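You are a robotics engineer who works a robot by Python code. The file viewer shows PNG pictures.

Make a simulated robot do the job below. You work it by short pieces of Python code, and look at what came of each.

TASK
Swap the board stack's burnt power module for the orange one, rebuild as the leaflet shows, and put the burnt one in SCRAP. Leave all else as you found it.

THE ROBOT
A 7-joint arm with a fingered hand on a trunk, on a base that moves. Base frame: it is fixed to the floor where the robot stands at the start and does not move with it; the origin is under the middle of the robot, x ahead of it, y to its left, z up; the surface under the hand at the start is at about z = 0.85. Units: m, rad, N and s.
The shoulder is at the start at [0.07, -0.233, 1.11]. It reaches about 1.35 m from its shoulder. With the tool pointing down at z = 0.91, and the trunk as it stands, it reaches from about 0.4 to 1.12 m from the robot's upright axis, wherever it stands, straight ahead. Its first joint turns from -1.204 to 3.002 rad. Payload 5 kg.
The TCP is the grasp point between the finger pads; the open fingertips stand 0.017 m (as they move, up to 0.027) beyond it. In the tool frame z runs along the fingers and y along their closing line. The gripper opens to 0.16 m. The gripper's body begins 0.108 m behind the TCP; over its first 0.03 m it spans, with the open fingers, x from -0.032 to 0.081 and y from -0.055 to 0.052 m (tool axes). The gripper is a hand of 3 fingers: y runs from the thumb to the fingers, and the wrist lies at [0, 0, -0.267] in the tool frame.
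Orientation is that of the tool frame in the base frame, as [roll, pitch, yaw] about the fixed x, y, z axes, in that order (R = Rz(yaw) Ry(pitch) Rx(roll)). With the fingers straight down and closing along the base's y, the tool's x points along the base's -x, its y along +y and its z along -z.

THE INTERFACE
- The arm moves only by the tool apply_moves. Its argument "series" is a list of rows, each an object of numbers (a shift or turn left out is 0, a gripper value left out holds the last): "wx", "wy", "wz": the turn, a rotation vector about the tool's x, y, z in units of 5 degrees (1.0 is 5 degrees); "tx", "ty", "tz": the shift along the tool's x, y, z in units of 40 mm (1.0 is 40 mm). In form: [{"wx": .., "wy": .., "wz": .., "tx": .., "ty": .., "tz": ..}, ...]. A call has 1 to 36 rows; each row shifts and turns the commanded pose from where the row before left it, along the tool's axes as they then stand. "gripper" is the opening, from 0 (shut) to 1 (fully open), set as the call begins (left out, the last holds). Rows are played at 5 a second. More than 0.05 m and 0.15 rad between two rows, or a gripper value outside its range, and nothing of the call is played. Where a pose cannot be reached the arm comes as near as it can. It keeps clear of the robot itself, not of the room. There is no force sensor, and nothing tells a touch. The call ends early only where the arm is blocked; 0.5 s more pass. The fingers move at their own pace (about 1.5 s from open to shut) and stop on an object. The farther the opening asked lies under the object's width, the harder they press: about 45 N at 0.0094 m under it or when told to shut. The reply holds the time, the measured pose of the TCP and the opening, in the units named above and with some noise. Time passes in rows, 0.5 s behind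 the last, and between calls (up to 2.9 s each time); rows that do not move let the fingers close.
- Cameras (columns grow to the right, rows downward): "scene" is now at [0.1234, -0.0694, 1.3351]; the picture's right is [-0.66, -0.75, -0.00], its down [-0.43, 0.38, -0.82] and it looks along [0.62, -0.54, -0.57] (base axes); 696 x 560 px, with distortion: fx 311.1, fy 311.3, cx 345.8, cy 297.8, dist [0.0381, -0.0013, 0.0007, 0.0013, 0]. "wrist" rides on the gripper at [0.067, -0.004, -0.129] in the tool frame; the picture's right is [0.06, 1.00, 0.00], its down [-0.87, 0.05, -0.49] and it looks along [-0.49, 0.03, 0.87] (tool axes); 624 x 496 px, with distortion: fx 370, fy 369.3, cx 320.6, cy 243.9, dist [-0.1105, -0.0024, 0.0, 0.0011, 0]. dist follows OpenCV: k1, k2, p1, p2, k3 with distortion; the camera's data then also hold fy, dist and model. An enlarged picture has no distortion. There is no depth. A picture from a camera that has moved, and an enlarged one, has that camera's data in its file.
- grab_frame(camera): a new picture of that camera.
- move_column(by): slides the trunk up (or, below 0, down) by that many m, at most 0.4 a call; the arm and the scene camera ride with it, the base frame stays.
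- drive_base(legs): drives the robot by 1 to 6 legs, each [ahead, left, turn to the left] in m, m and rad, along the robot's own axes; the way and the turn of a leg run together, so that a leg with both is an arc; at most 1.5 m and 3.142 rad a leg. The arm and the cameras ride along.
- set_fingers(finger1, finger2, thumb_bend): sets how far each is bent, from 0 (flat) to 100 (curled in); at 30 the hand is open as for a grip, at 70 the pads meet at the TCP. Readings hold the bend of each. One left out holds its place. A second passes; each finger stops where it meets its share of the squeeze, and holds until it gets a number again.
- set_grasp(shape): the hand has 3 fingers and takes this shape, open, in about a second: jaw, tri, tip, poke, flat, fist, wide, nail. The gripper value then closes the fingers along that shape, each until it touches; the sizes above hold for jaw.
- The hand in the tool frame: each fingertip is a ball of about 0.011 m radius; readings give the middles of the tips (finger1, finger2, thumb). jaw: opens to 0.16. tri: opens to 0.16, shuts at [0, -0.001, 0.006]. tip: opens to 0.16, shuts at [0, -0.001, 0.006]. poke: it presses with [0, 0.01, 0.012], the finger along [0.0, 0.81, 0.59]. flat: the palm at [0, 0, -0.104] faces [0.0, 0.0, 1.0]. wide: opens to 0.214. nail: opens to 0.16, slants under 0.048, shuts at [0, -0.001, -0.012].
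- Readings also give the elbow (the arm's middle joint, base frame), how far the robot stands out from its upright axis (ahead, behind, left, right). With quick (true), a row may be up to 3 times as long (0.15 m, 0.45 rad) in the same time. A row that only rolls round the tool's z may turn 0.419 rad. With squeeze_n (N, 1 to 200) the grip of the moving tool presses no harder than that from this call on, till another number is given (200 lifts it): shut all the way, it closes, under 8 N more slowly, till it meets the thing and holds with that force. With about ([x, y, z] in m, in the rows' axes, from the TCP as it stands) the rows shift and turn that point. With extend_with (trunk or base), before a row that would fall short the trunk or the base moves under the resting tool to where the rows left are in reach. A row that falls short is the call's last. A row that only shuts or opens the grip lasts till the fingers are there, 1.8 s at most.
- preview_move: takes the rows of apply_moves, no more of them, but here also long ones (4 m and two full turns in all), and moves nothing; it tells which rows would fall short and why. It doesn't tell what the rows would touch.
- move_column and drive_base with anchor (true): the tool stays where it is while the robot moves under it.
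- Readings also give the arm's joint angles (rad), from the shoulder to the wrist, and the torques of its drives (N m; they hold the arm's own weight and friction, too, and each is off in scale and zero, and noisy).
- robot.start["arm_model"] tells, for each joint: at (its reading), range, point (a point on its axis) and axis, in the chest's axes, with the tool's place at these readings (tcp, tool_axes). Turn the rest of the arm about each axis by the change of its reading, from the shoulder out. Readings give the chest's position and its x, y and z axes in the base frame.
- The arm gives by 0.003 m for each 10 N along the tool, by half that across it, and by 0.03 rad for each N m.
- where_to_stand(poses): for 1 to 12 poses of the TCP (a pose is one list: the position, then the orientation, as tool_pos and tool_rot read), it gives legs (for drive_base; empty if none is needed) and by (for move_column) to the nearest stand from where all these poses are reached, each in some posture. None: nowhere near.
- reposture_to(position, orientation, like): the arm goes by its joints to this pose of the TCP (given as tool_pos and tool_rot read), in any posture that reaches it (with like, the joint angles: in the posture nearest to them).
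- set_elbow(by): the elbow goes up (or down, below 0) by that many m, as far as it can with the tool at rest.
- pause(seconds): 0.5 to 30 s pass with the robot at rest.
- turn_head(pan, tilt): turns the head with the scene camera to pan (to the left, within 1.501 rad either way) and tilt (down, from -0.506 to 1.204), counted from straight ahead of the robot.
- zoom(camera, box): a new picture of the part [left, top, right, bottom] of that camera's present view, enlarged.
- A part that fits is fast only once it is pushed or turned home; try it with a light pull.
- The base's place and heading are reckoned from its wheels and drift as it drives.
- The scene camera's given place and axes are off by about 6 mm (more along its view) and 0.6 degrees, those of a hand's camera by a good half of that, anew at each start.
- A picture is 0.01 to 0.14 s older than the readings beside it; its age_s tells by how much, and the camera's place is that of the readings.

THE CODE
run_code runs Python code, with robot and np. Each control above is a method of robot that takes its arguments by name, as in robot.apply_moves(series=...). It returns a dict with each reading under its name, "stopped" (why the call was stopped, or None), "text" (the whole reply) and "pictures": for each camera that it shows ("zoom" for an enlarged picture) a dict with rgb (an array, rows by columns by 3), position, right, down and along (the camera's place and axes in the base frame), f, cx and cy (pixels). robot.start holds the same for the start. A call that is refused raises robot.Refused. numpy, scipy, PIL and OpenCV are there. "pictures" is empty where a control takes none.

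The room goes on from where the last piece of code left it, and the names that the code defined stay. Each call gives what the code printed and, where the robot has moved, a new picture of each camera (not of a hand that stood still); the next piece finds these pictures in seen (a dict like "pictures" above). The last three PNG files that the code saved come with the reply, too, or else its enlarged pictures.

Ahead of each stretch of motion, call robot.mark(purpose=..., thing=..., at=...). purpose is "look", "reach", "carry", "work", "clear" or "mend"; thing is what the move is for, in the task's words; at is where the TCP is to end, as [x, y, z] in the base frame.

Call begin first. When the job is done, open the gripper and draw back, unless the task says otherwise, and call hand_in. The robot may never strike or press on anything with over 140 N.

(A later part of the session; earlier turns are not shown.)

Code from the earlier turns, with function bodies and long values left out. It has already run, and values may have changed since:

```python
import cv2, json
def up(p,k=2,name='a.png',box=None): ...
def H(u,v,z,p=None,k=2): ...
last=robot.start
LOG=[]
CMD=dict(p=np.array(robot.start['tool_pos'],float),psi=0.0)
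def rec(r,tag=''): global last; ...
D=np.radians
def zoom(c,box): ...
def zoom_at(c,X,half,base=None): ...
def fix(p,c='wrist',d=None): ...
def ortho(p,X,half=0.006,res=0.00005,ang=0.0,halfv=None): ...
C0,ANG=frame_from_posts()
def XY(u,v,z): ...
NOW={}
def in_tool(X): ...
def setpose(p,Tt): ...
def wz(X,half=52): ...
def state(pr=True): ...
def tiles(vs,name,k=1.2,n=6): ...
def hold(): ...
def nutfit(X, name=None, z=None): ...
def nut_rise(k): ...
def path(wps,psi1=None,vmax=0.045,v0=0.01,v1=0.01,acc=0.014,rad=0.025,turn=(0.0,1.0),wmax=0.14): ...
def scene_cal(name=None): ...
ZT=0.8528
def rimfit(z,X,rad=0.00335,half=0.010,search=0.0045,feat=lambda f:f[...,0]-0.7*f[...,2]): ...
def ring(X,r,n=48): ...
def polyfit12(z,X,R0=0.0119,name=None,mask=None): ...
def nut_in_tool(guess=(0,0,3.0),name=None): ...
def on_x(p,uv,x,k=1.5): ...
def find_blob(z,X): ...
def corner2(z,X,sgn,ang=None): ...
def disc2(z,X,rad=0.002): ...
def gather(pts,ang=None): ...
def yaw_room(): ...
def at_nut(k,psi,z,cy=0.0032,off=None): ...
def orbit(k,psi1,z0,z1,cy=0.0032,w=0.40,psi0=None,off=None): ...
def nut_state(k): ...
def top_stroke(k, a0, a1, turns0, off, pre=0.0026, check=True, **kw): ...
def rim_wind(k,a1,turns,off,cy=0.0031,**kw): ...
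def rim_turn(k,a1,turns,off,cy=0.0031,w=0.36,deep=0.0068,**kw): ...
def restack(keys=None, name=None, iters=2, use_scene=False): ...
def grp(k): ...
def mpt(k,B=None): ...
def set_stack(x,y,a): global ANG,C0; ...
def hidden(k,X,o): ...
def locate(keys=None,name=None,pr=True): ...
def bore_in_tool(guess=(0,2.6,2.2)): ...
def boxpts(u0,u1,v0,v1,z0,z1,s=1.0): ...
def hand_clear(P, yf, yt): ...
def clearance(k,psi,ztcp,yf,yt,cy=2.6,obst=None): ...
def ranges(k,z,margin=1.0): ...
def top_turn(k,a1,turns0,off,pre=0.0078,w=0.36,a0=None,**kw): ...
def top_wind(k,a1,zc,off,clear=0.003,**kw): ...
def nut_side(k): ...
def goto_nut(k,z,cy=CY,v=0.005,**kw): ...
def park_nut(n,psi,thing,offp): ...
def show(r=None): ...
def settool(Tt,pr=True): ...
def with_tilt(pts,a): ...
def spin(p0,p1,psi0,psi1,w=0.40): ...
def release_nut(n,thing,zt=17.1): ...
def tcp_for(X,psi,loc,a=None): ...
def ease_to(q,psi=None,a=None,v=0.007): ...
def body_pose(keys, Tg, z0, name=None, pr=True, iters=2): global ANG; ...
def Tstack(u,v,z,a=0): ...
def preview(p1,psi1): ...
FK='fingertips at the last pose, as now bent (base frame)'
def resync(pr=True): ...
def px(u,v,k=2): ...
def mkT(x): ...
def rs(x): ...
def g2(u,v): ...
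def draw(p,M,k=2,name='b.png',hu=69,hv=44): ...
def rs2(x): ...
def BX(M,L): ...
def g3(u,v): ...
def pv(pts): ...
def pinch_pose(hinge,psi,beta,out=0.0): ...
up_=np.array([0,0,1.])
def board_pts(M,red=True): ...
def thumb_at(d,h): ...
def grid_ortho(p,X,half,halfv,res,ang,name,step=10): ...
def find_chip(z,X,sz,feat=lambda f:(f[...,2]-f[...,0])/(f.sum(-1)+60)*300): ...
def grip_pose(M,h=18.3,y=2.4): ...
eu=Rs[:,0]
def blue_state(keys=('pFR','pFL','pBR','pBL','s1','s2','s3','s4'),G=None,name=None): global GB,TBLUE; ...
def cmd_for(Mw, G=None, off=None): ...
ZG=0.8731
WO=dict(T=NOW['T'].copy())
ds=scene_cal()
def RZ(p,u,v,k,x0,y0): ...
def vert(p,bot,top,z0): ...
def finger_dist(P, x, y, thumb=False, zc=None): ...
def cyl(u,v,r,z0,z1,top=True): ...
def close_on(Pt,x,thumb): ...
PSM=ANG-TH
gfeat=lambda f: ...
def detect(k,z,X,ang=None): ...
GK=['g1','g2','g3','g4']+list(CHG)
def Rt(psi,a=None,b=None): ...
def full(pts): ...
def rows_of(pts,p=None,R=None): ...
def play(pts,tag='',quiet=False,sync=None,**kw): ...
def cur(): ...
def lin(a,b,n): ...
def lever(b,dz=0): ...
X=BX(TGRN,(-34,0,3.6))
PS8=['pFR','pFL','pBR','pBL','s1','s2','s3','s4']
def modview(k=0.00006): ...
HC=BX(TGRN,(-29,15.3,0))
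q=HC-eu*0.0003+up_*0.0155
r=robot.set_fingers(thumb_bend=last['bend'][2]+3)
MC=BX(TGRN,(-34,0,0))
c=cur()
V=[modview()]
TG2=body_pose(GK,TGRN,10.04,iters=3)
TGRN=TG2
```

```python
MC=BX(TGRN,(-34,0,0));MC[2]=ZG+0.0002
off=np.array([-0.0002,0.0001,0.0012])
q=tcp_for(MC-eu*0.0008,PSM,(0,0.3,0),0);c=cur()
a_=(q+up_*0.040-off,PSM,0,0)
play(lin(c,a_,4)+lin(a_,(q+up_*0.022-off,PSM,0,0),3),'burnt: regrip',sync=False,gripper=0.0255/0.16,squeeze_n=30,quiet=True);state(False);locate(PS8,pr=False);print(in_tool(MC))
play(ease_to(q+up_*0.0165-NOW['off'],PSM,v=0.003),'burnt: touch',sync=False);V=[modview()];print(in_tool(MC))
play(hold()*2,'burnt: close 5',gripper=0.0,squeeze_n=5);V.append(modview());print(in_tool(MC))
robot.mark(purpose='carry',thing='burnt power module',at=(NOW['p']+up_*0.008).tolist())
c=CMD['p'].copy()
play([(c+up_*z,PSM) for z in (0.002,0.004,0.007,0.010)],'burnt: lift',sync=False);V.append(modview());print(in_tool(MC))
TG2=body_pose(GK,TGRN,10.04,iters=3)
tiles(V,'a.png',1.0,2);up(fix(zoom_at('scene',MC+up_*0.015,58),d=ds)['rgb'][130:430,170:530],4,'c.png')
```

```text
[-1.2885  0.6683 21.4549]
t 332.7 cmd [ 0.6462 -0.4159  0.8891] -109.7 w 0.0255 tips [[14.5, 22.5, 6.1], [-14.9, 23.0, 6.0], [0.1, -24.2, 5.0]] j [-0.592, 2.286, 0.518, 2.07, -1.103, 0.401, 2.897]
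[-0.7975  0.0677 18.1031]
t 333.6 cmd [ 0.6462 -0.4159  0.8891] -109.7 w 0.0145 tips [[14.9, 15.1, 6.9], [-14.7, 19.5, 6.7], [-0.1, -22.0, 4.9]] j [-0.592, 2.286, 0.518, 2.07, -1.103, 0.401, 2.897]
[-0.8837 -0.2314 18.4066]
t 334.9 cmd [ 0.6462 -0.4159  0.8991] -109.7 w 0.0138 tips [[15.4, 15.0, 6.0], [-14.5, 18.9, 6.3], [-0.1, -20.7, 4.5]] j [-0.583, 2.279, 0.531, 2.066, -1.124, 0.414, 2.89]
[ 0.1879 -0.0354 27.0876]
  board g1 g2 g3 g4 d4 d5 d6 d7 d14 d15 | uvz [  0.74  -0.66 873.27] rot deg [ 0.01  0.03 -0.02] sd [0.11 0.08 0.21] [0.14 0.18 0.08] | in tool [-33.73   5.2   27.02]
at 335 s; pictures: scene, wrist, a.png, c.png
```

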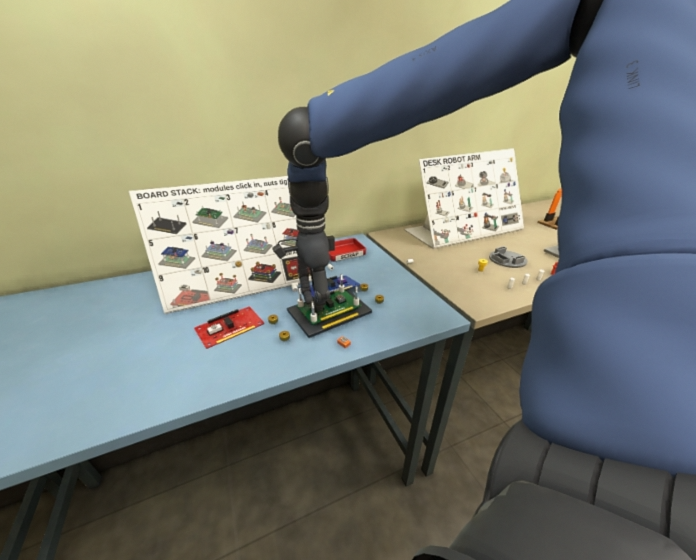

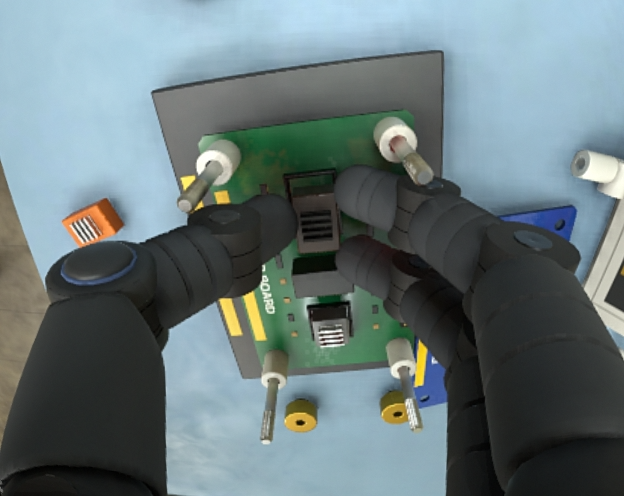

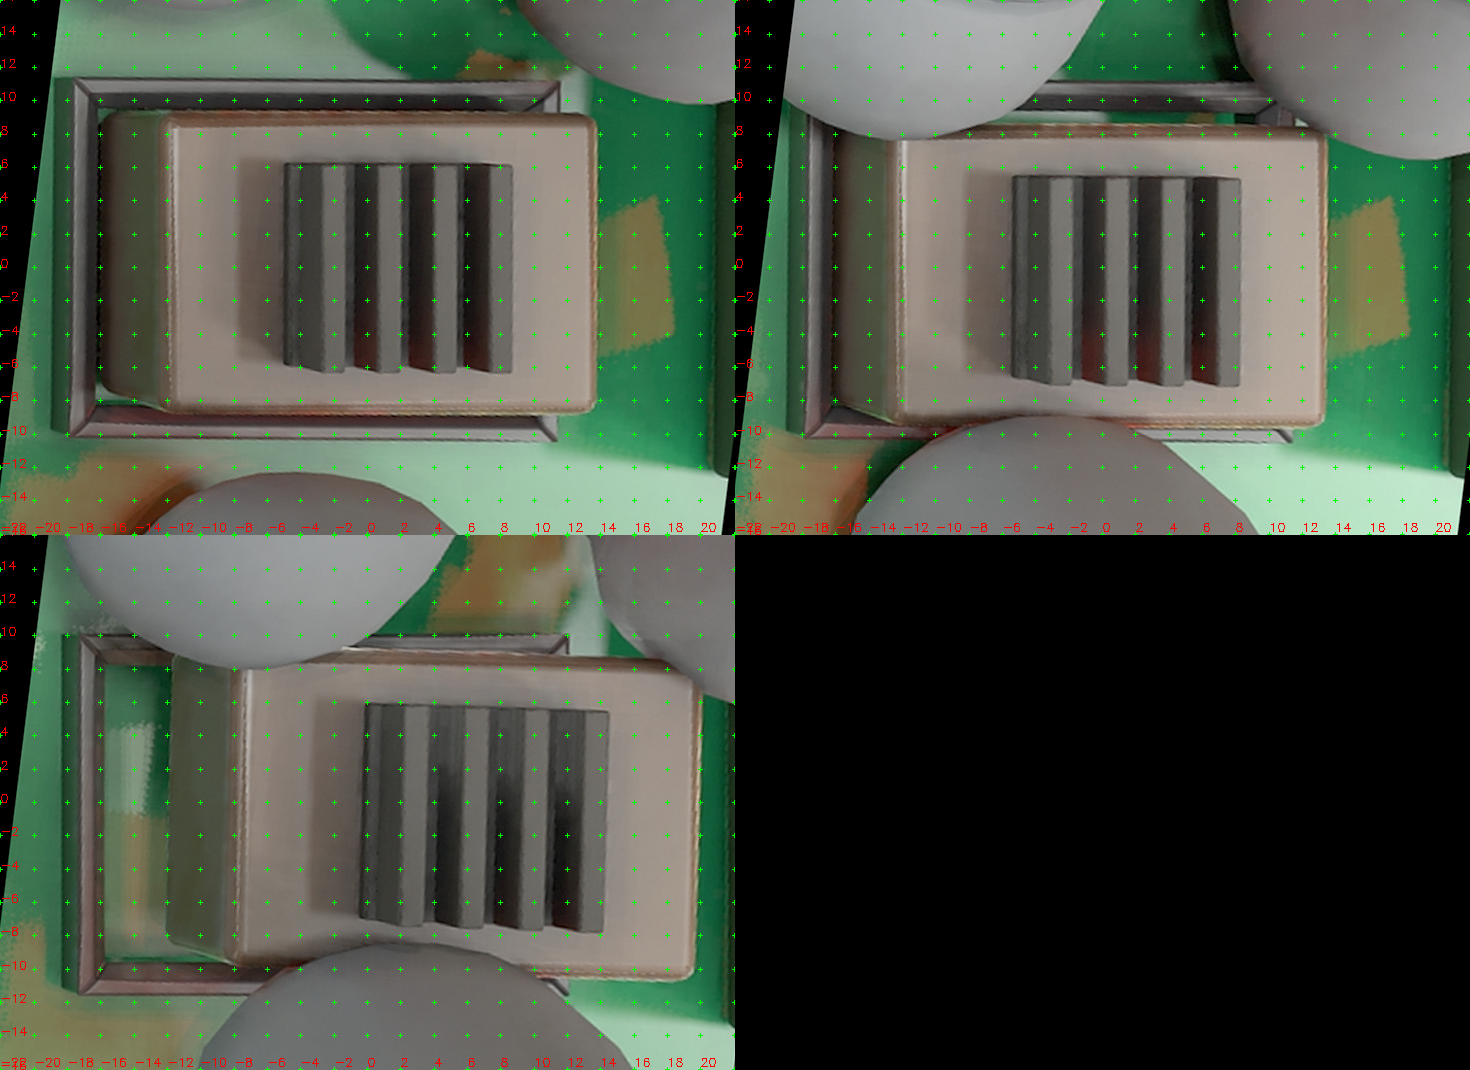

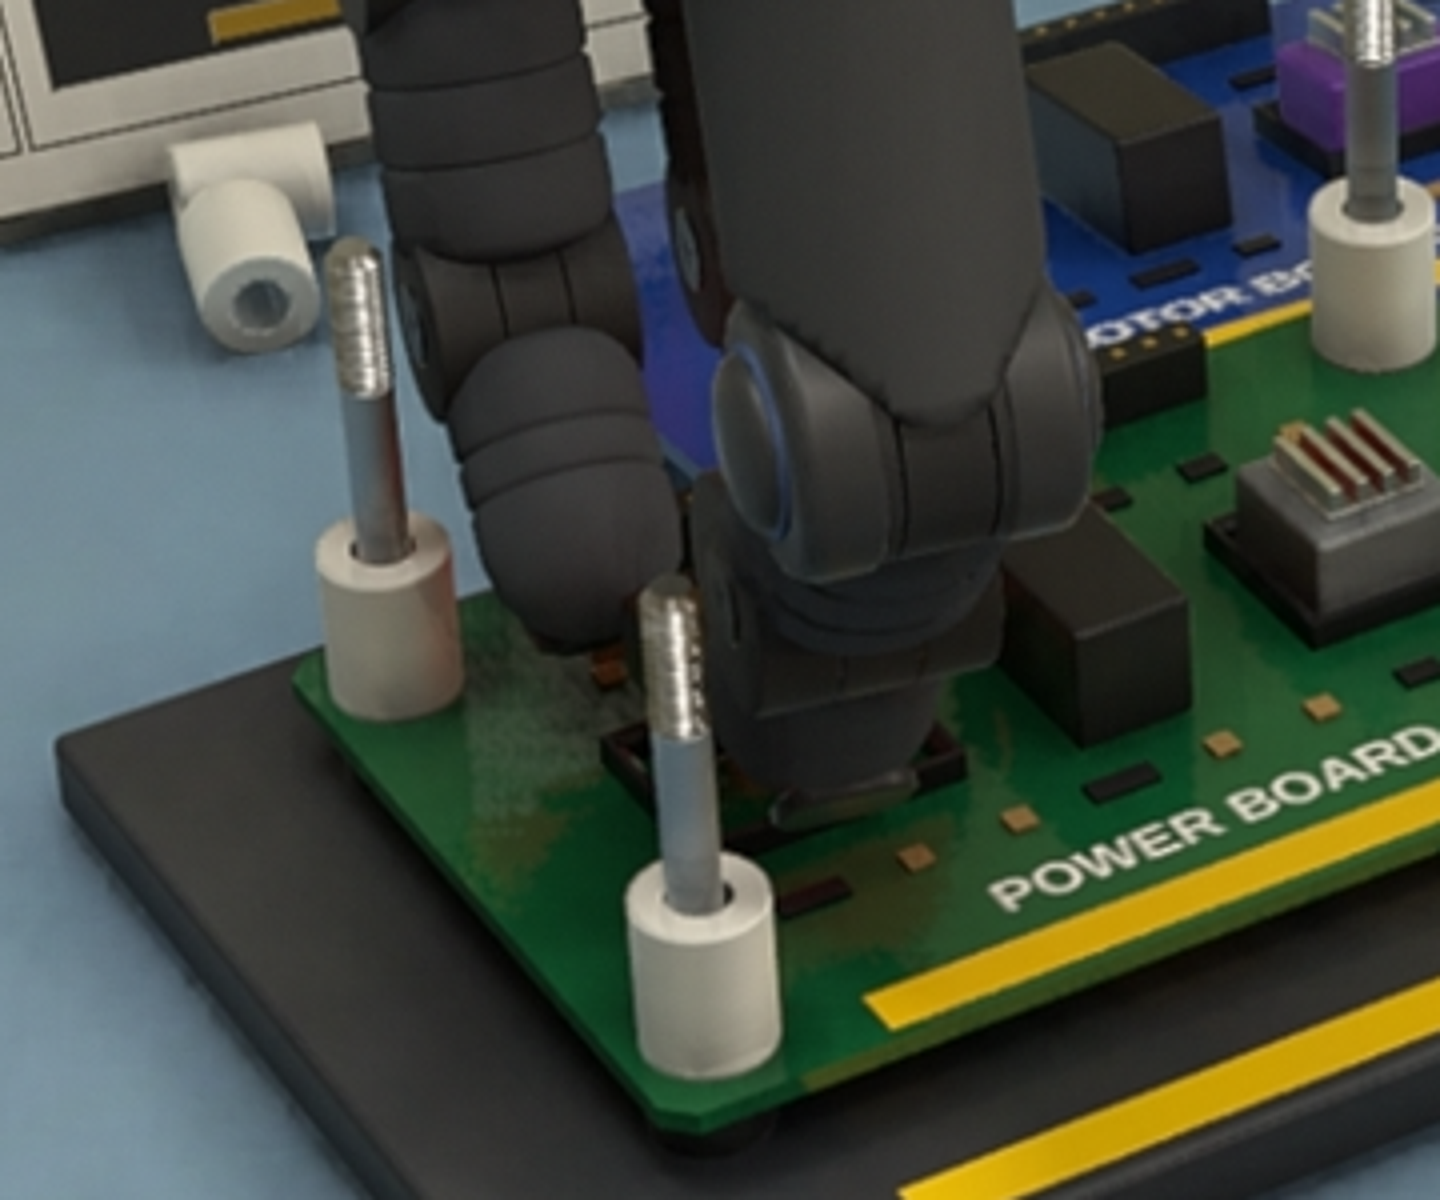

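```python
TGRN=TG2
zt=fix(zoom('scene',[310,225,380,281]),d=ds)
grid_ortho(zt,XY(0.21,0.26,ZT+0.022),0.12,0.09,0.0002,ANG,'a.png',step=20)
def held(): return zoom('wrist',[268,172,372,255])['rgb']
H0=held()
def slip(A,B,box=(230,210,400,400)):
    a=cv2.cvtColor(A,cv2.COLOR_RGB2GRAY).astype(np.float32);b=cv2.cvtColor(B,cv2.COLOR_RGB2GRAY).astype(np.float32)
    f=lambda g:np.log(cv2.GaussianBlur(g,(0,0),1.5)+8)-np.log(cv2.GaussianBlur(g,(0,0),10)+8)
    r=cv2.matchTemplate(f(b),f(a)[box[1]:box[3],box[0]:box[2]],cv2.TM_CCOEFF_NORMED);i,j=np.unravel_index(r.argmax(),r.shape);return int(j-box[0]),int(i-box[1]),round(float(r.max()),2)
c=CMD['p'].copy();q=c.copy();q[2]=0.963
robot.mark(purpose='carry',thing='burnt power module',at=q.tolist())
play(path([q],vmax=0.012,v0=0.004,v1=0.006,acc=0.004),'burnt: up',sync=False);state()
H1=held();print(slip(H0,H1));tiles([H0,H1],'b.png',1.0,2)
```

```text
t 336.7 cmd [ 0.6462 -0.4159  0.963 ] -109.7 w 0.013 tips [[15.4, 15.0, 6.0], [-15.4, 18.1, 6.2], [-0.4, -18.9, 5.3]] j [-0.496, 2.304, 0.541, 2.037, -1.183, 0.513, 2.859]
  TCP [ 0.6473 -0.4165  0.9652] off [ 1.1 -0.5  2.2  3.6 -1.3  4.6]
(39, -18, 0.76)
at 337 s; pictures: scene, wrist, a.png, b.png
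```

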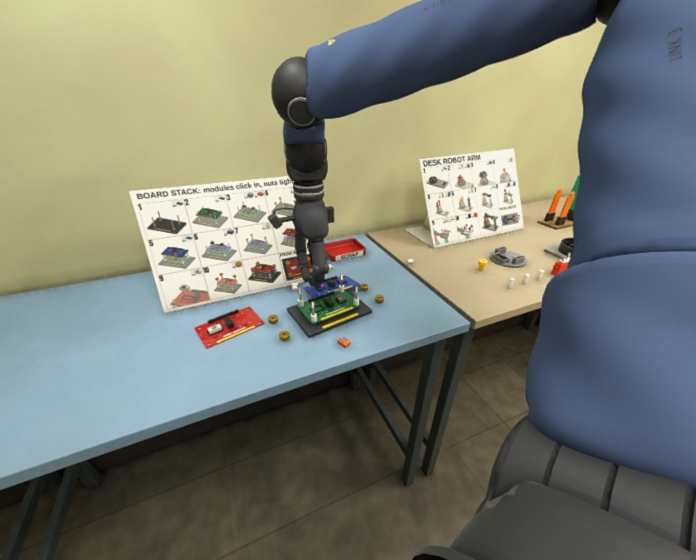

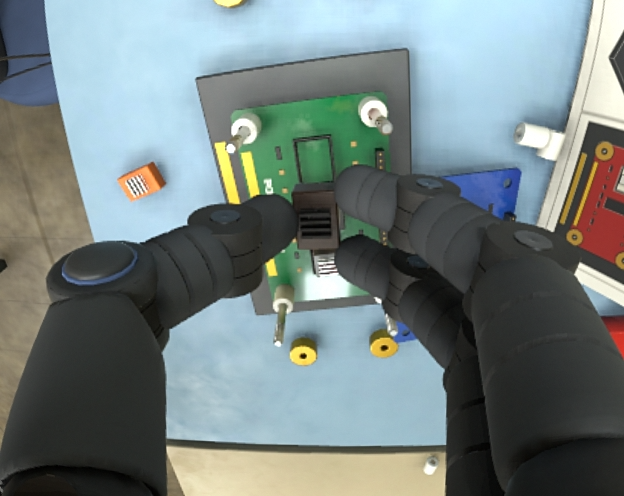

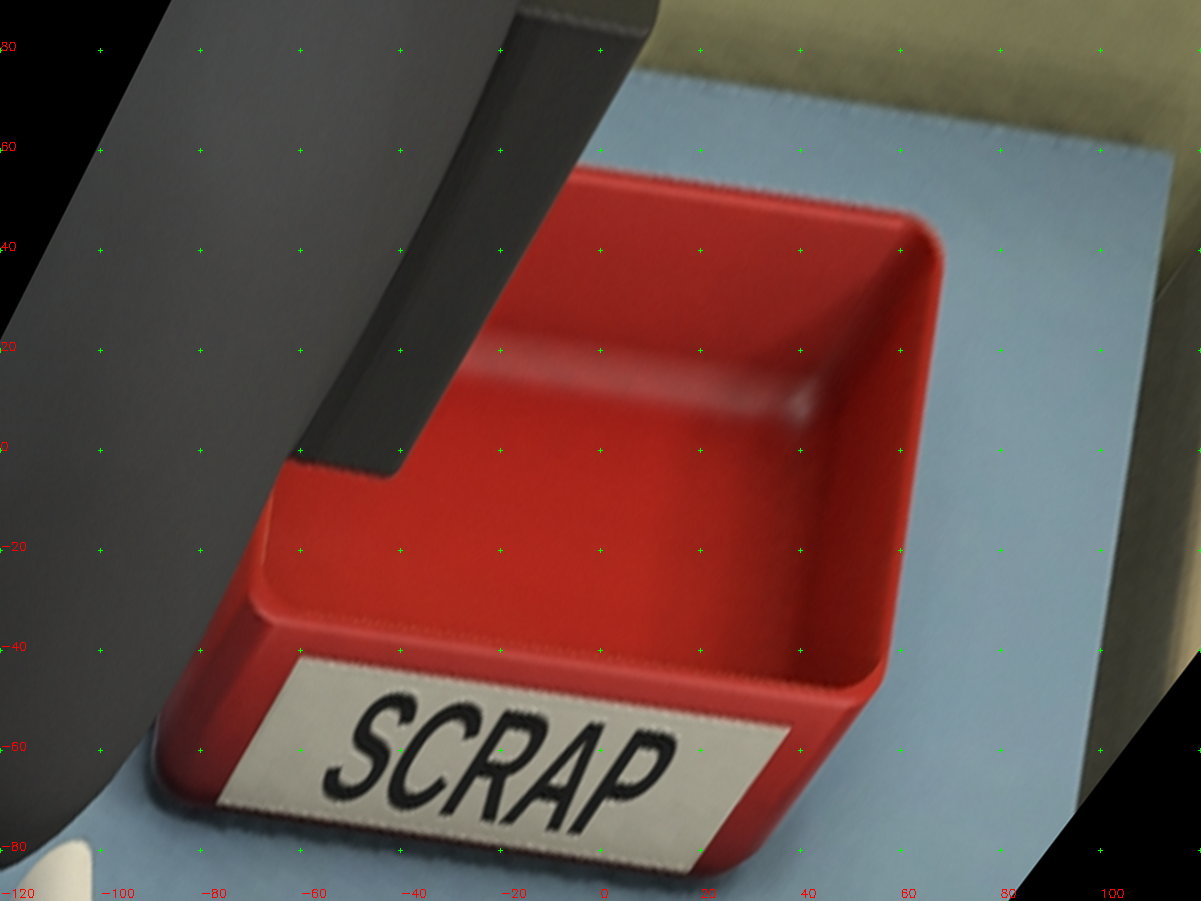

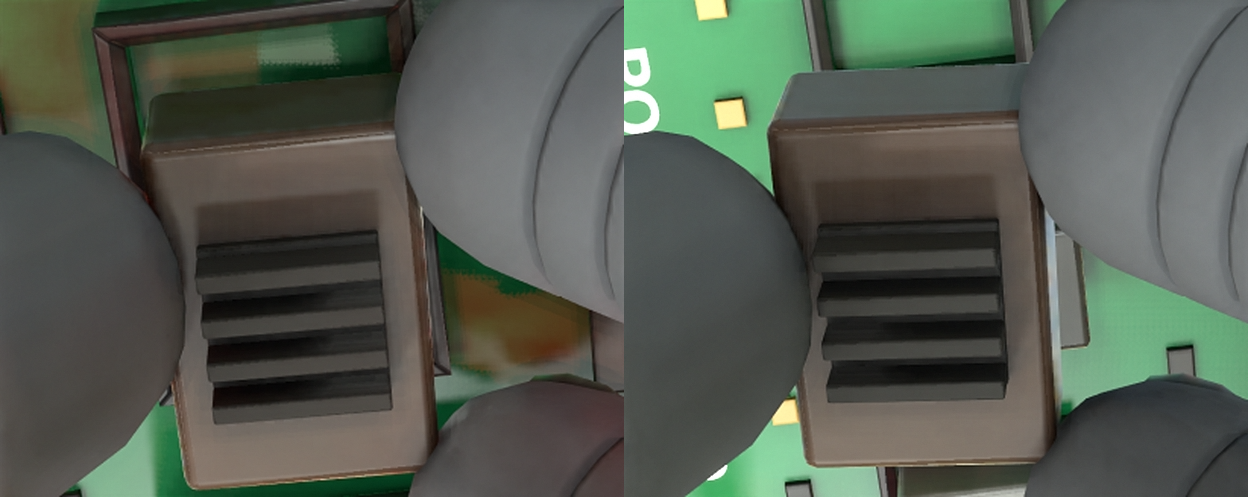

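```python
SC=XY(0.208,0.264,ZT+0.003+0.021);PSC=ANG+D(83.5)
robot.mark(purpose='carry',thing='burnt power module to SCRAP',at=SC.tolist())
pts=path([XY(0.10,0.09,0.963),XY(0.208,0.264,0.925),SC],PSC,vmax=0.024,v0=0.005,v1=0.004,acc=0.006,rad=[0.06,0.025],turn=(0.05,0.82),wmax=0.12)
print(len(pts),pv(pts))
play(pts,'burnt: to scrap',sync=False);state()
H2=held();tiles([H1,H2],'b.png',1.0,2);up(fix(zoom('scene',[310,215,390,279]),d=ds),1.5,'a.png')
```

```text
21 every row is in reach
t 341.4 cmd [ 0.8699 -0.6949  0.8768] -15.2 w 0.012 tips [[15.4, 15.0, 6.0], [-14.5, 18.0, 7.1], [-0.4, -18.9, 5.3]] j [-0.892, 2.473, 0.257, 1.155, -0.96, 0.787, 0.654]
  TCP [ 0.8683 -0.6974  0.8784] off [-1.6 -2.5  1.6 -2.4  1.1 -1.5]
at 341 s; pictures: scene, wrist, b.png, a.png
```

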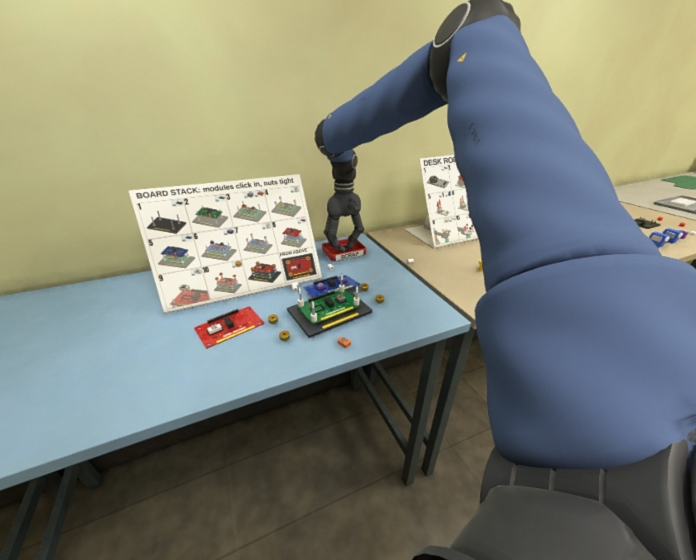

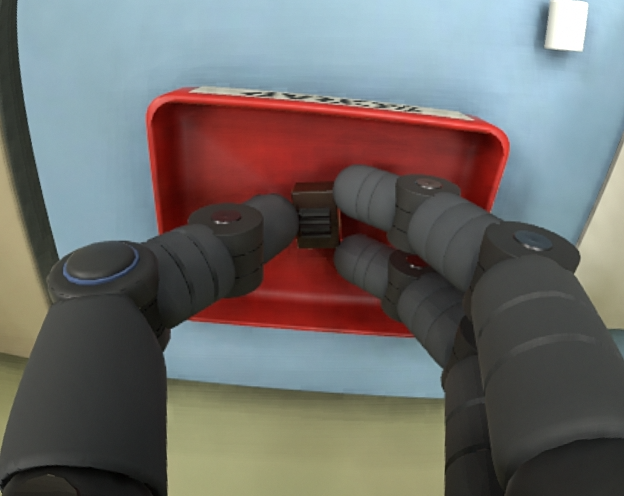

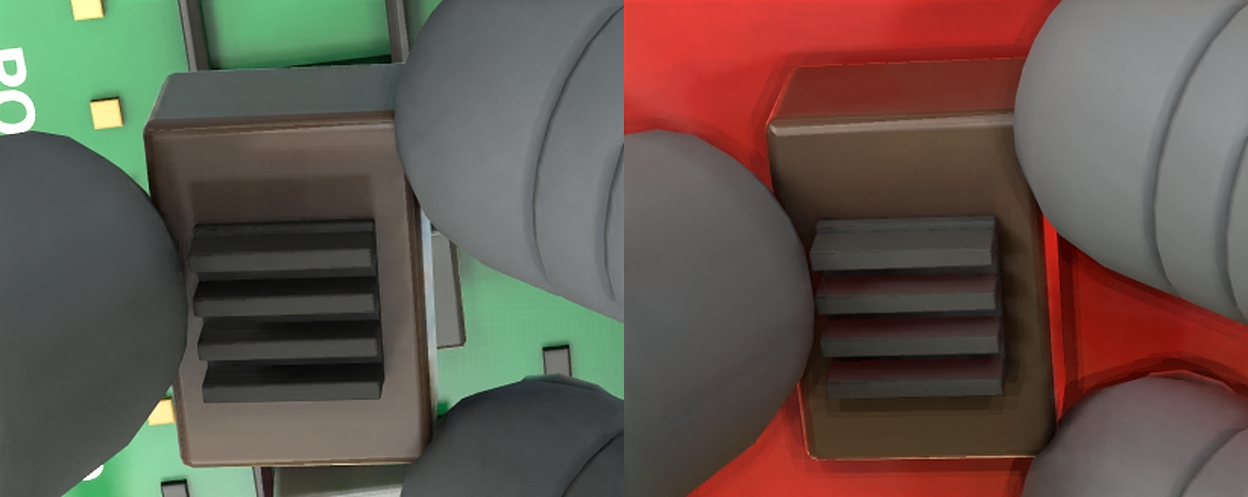

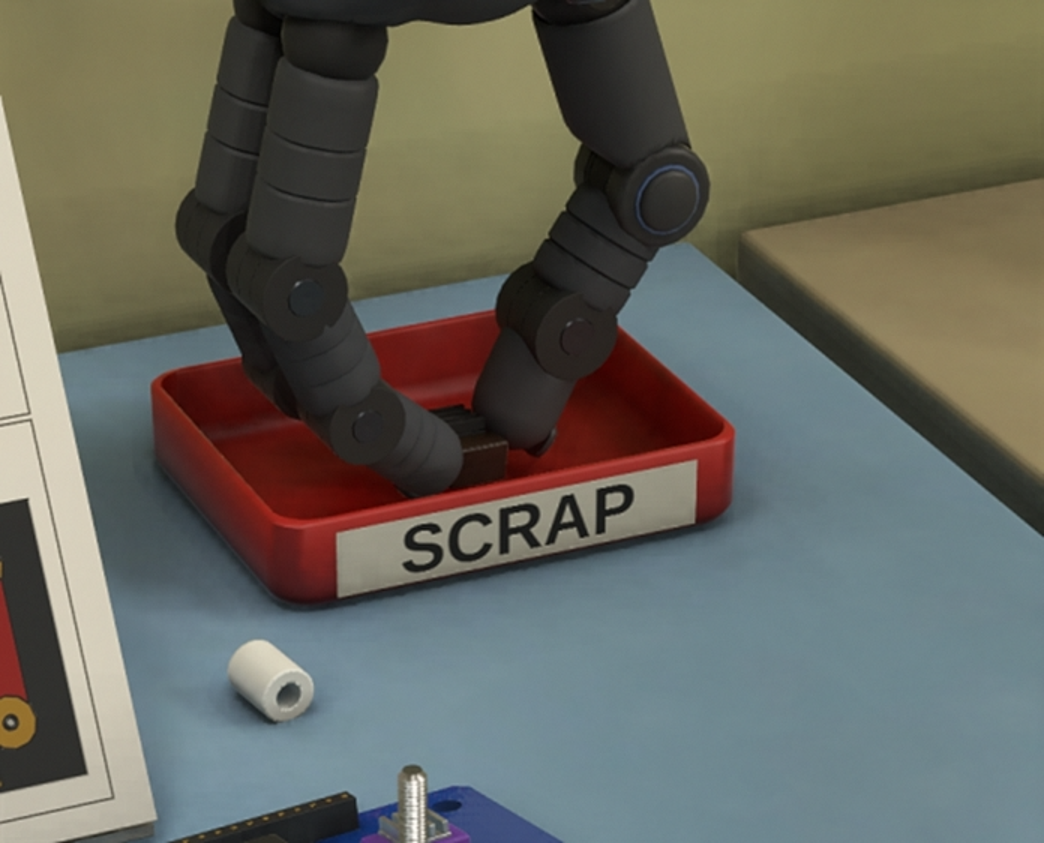

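```python
w=setpose(NOW['w'],NOW['T']);WO['s3']=wz(H(567,25,ZT+0.007,w,1))
c=CMD['p'].copy()
play([(c-up_*0.0025,PSC),(c-up_*0.0042,PSC)],'burnt: down',sync=False,quiet=True)
robot.mark(purpose='clear',thing='burnt power module in SCRAP',at=(c+up_*0.02).tolist())
play(hold()+[(c+up_*z,PSC) for z in (-0.002,0.006,0.02)],'burnt: let go',sync=False,gripper=0.028/0.16,squeeze_n=30)
up(last['pictures']['wrist'],1.2,'a.png')
OC=XY(-0.0309,-0.1227,ZT);OA=ANG+D(104.5);PSO=OA-D(6)
q=OC+up_*0.05
robot.mark(purpose='reach',thing='orange module',at=q.tolist())
pts=path([XY(0.19,0.22,0.965),XY(0.0,-0.10,0.965),q],PSO,vmax=0.048,v0=0.02,v1=0.008,acc=0.014,rad=[0.04,0.03])
play(pts,'to orange');state();locate(PS8)
X=OC+up_*0.010;grid_ortho(wz(X),X,0.02,0.016,0.00004,OA,'b.png',step=2)
up(fix(zoom('scene',[310,215,390,279]),d=ds),1.2,'c.png')
```

```text
t 343.9 cmd [ 0.8699 -0.6949  0.8968] -15.2 w 0.0286 tips [[15.3, 24.2, 5.8], [-15.0, 24.8, 5.9], [-0.3, -25.9, 5.1]] j [-0.874, 2.485, 0.244, 1.143, -0.974, 0.812, 0.644]
Traceback (most recent call last):
  File "code135", line 6, in <module>
    up(last['pictures']['wrist'],1.2,'a.png')
       ~~~~~~~~~~~~~~~~^^^^^^^^^
KeyError: 'wrist'
at 344 s; pictures: scene, wrist, 3048_zoom.png
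```

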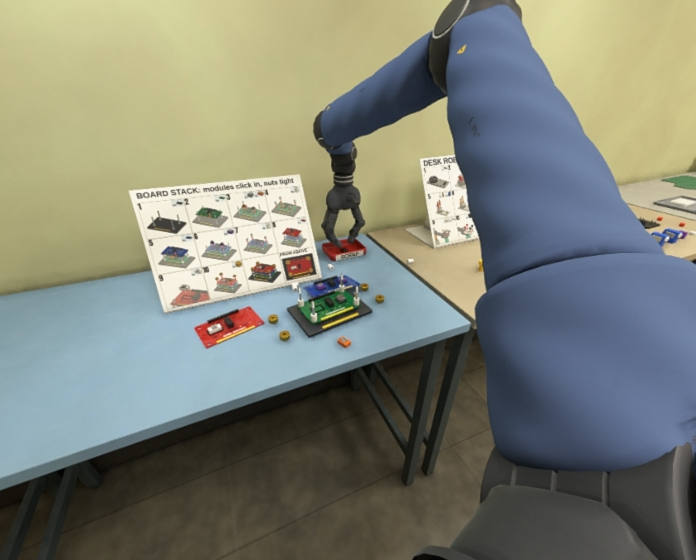

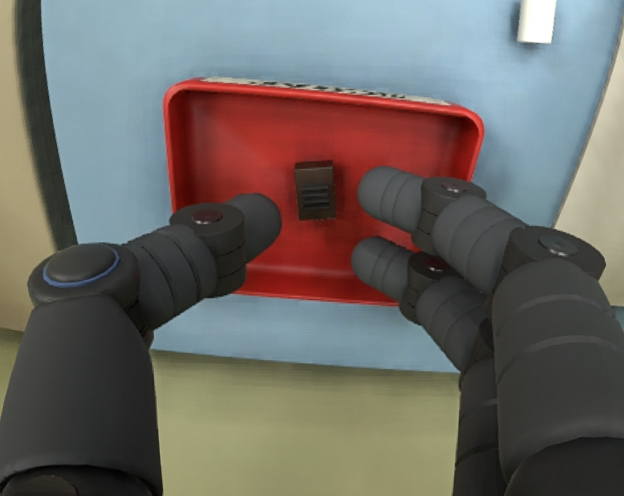

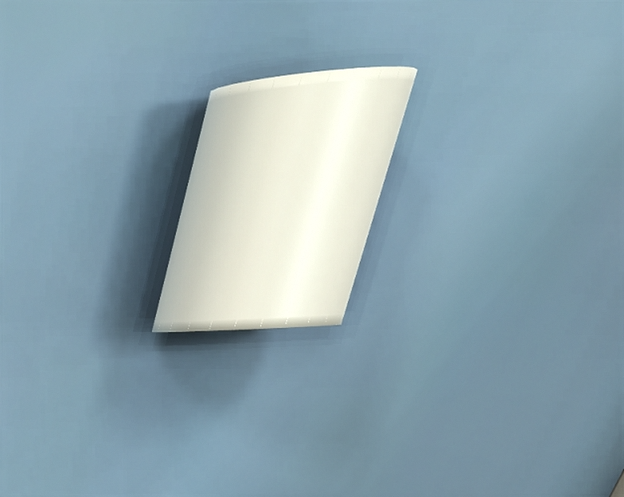

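```python
OC=XY(-0.0309,-0.1227,ZT);OA=ANG+D(104.5);PSO=OA-D(6)
q=OC+up_*0.045
robot.mark(purpose='reach',thing='orange module',at=q.tolist())
pts=path([XY(0.19,0.23,0.968),XY(-0.01,-0.10,0.968),q],PSO,vmax=0.048,v0=0.012,v1=0.008,acc=0.014,rad=[0.04,0.03])
play(pts,'to orange');state();locate(PS8)
X=OC+up_*0.010;grid_ortho(wz(X),X,0.02,0.016,0.00004,OA,'b.png',step=2)
```

```text
resync [ 0.7 -0.3  1.1] [-0.  -0.1  0.2]
t 347.1 cmd [ 0.5238 -0.4002  0.8978] -0.2 w 0.0285 tips [[15.3, 24.2, 5.8], [-15.0, 24.8, 5.9], [-0.3, -25.9, 5.1]] j [-0.368, 2.222, 0.401, 2.354, -1.1, 0.374, 1.136]
  TCP [ 0.5215 -0.4001  0.8995] off [-2.3  0.1  1.7 -4.8 -0.1 -4.5]
  feats s2 s3 (0 dropped) max 0.01 shift [ 0.6636 -0.5163  0.2184 -0.0231 -0.0859 -0.2494] {'r': [-0.6, -0.8, 0.2], 'b': [-0.3, -0.3, 1.7], 'g': [0.1, -0.2, 2.7]}
  TCP [ 0.5222 -0.4006  0.8997] off [-1.6 -0.5  1.9 -4.9 -0.2 -4.8]
at 347 s; pictures: scene, wrist, b.png
```

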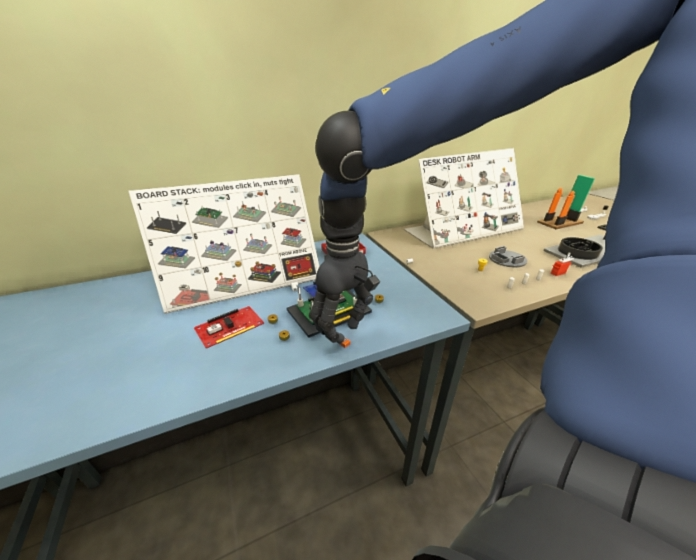

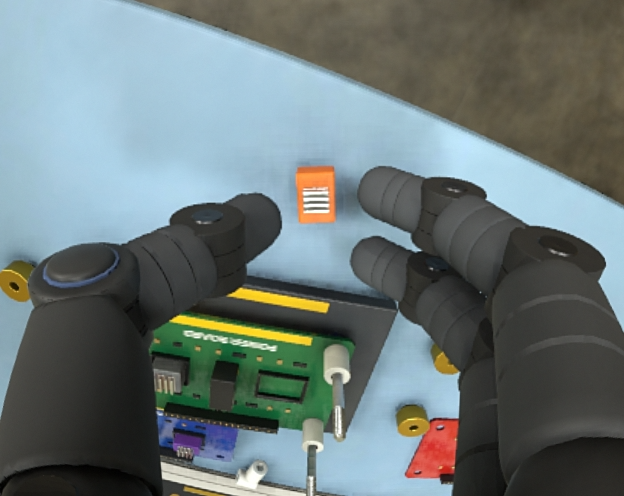

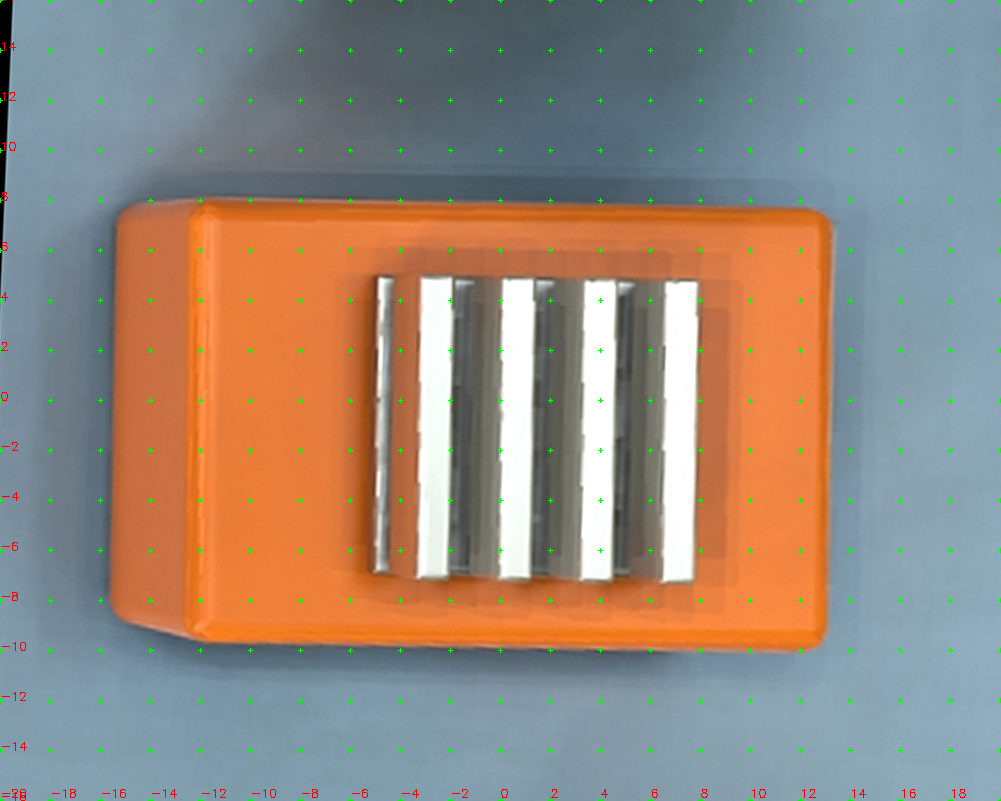

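```python
eo=np.array([np.cos(OA),np.sin(OA),0]);fo=np.array([-np.sin(OA),np.cos(OA),0])
OC=OC+eo*0.0007-fo*0.001;OA-=D(0.9);PSO=OA-D(7)
q=tcp_for(OC,PSO,(0,0.3,21),0)
play(ease_to(q-NOW['off'],PSO,v=0.008),'orange: down',gripper=0.0245/0.16);state()
def ofit(X,ang,name=None):
    # outline of the orange module's top in an ortho view at the height of X: centre, size, turn
    z=wz(X,52);im,G=ortho(z,X,0.02,res=0.00005,ang=ang,halfv=0.015);f=cv2.GaussianBlur(im.astype(np.float32),(0,0),1.2)
    if name: grid_ortho(z,X,0.02,0.016,0.00004,ang,name,step=2)
    return im
ofit(OC+up_*0.010,OA,'b.png');print(in_tool(OC))
up(fix(zoom_at('scene',OC+up_*0.015,58),d=ds)['rgb'][130:430,170:530],3,'c.png')
```

```text
t 348.3 cmd [ 0.5263 -0.4009  0.8719] -2.1 w 0.0232 tips [[14.6, 22.9, 7.2], [-15.3, 22.6, 6.7], [0.0, -24.7, 5.4]] j [-0.424, 2.222, 0.393, 2.347, -1.072, 0.323, 1.164]
  TCP [ 0.5277 -0.4008  0.8722] off [ 1.4  0.1  0.3 -4.9  3.  -3. ]
[ 3.0034 -0.3207 19.3971]
at 348 s; pictures: scene, wrist, b.png, c.png
```

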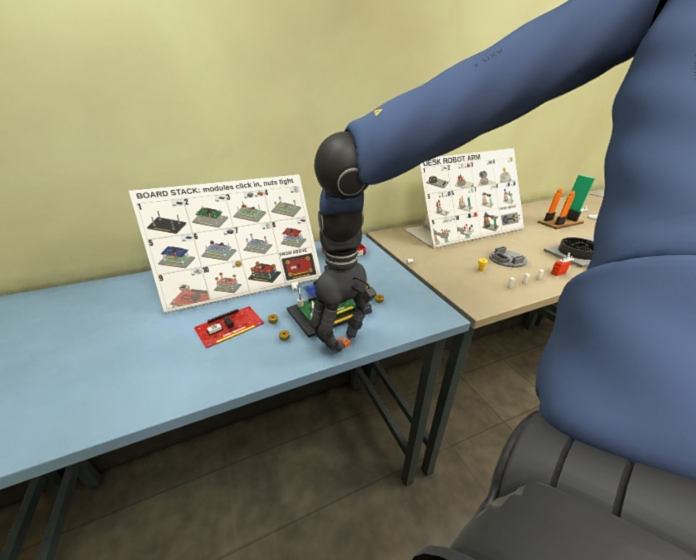

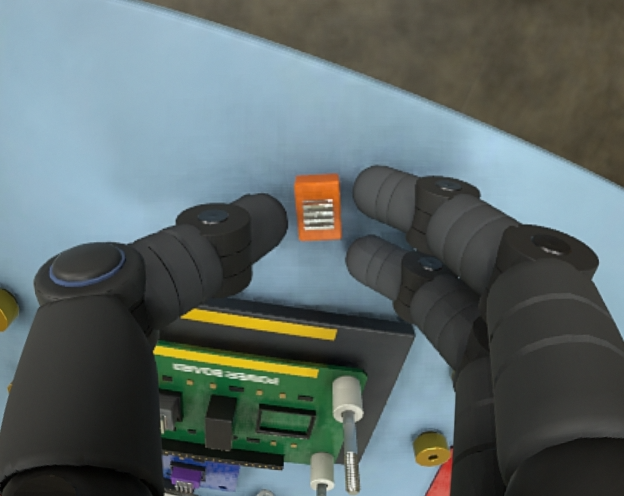

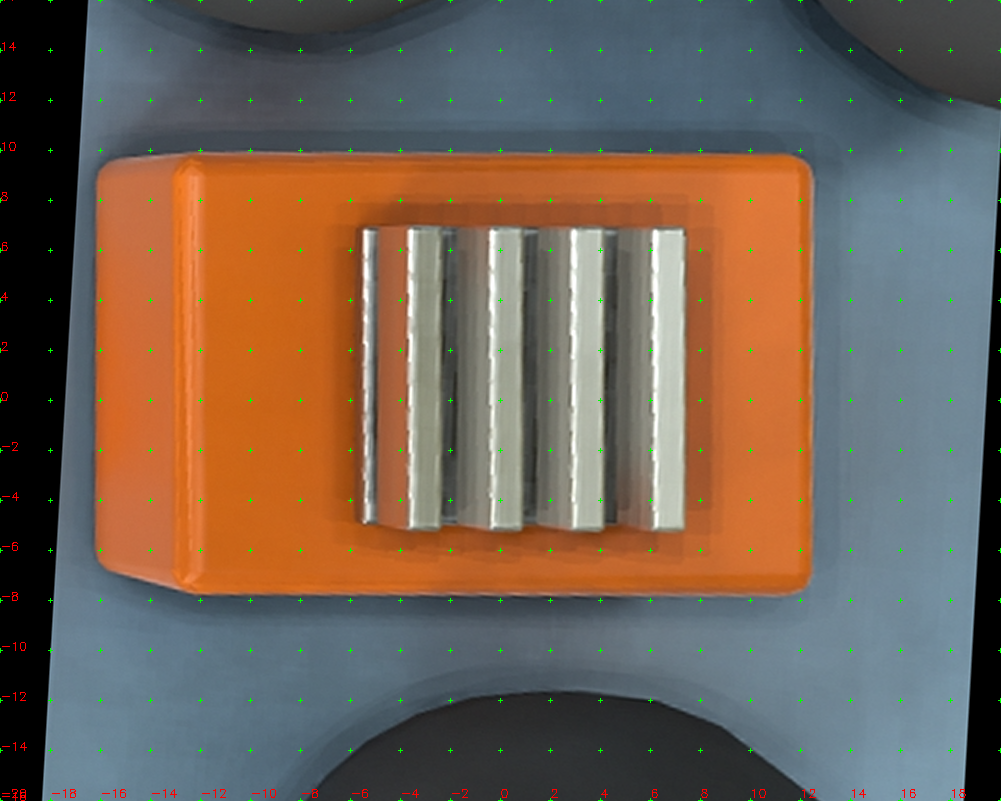

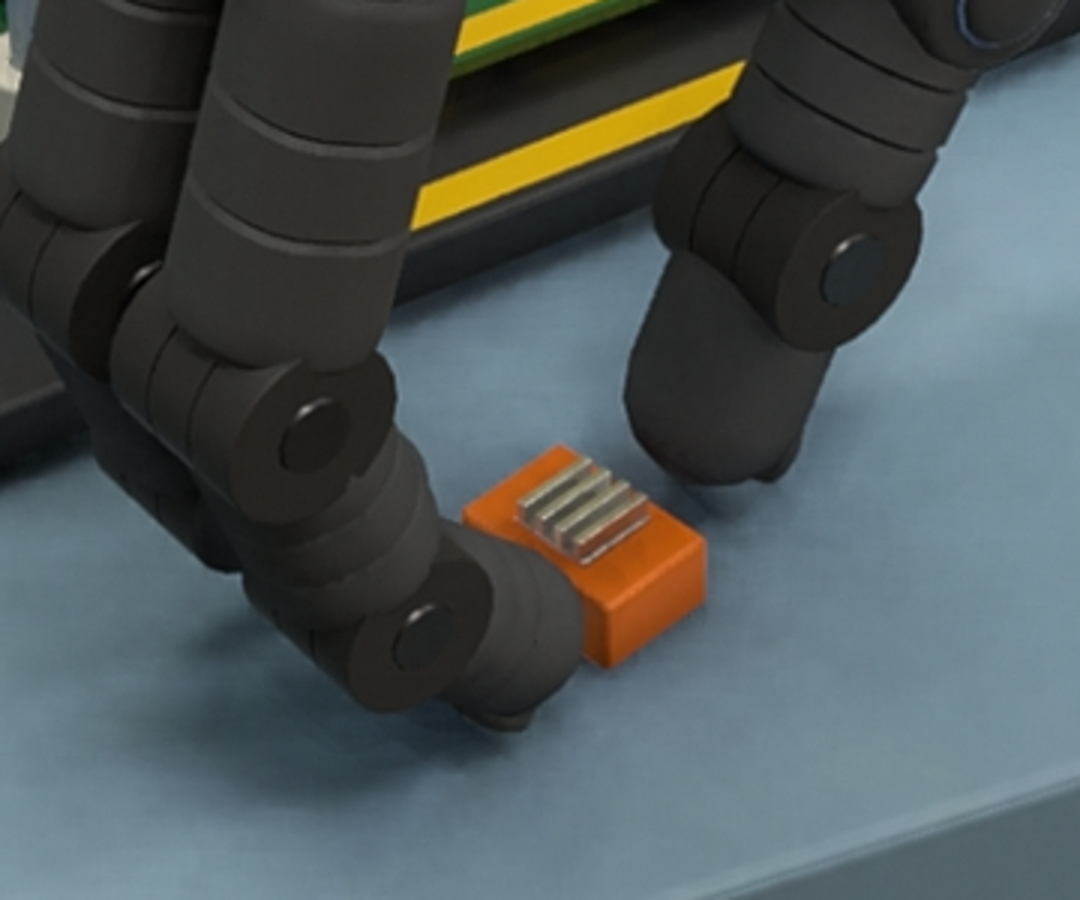

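```python
OC=OC+eo*0.0009+fo*0.0011;OC[2]=0.8503
q=tcp_for(OC,PSO,(0,0.5,14.5),0)-eo*0.0007
play(ease_to(q-NOW['off'],PSO,v=0.003),'orange: touch',sync=False);state();print(last['joint torques'],LOG[-2]['r']['joint torques'])
ofit(OC+up_*0.010,OA,'b.png');print(in_tool(OC))
```

```text
t 349.6 cmd [ 0.5233 -0.4006  0.8645] -2.1 w 0.0245 tips [[15.2, 21.7, 5.6], [-14.7, 23.7, 5.8], [0.0, -24.7, 5.4]] j [-0.424, 2.211, 0.387, 2.353, -1.068, 0.311, 1.164]
  TCP [ 0.5241 -0.4015  0.8684] off [ 0.8 -0.8  3.9 -0.4 -2.8 -3.3]
[20.03, 22.68, 7.22, -0.87, -0.63, 0.06, 0.03] [25.46, 23.99, 12.0, -4.36, 0.34, -0.14, -0.1]
[-1.2538  1.6056 18.1195]
at 350 s; pictures: scene, wrist, b.png
```

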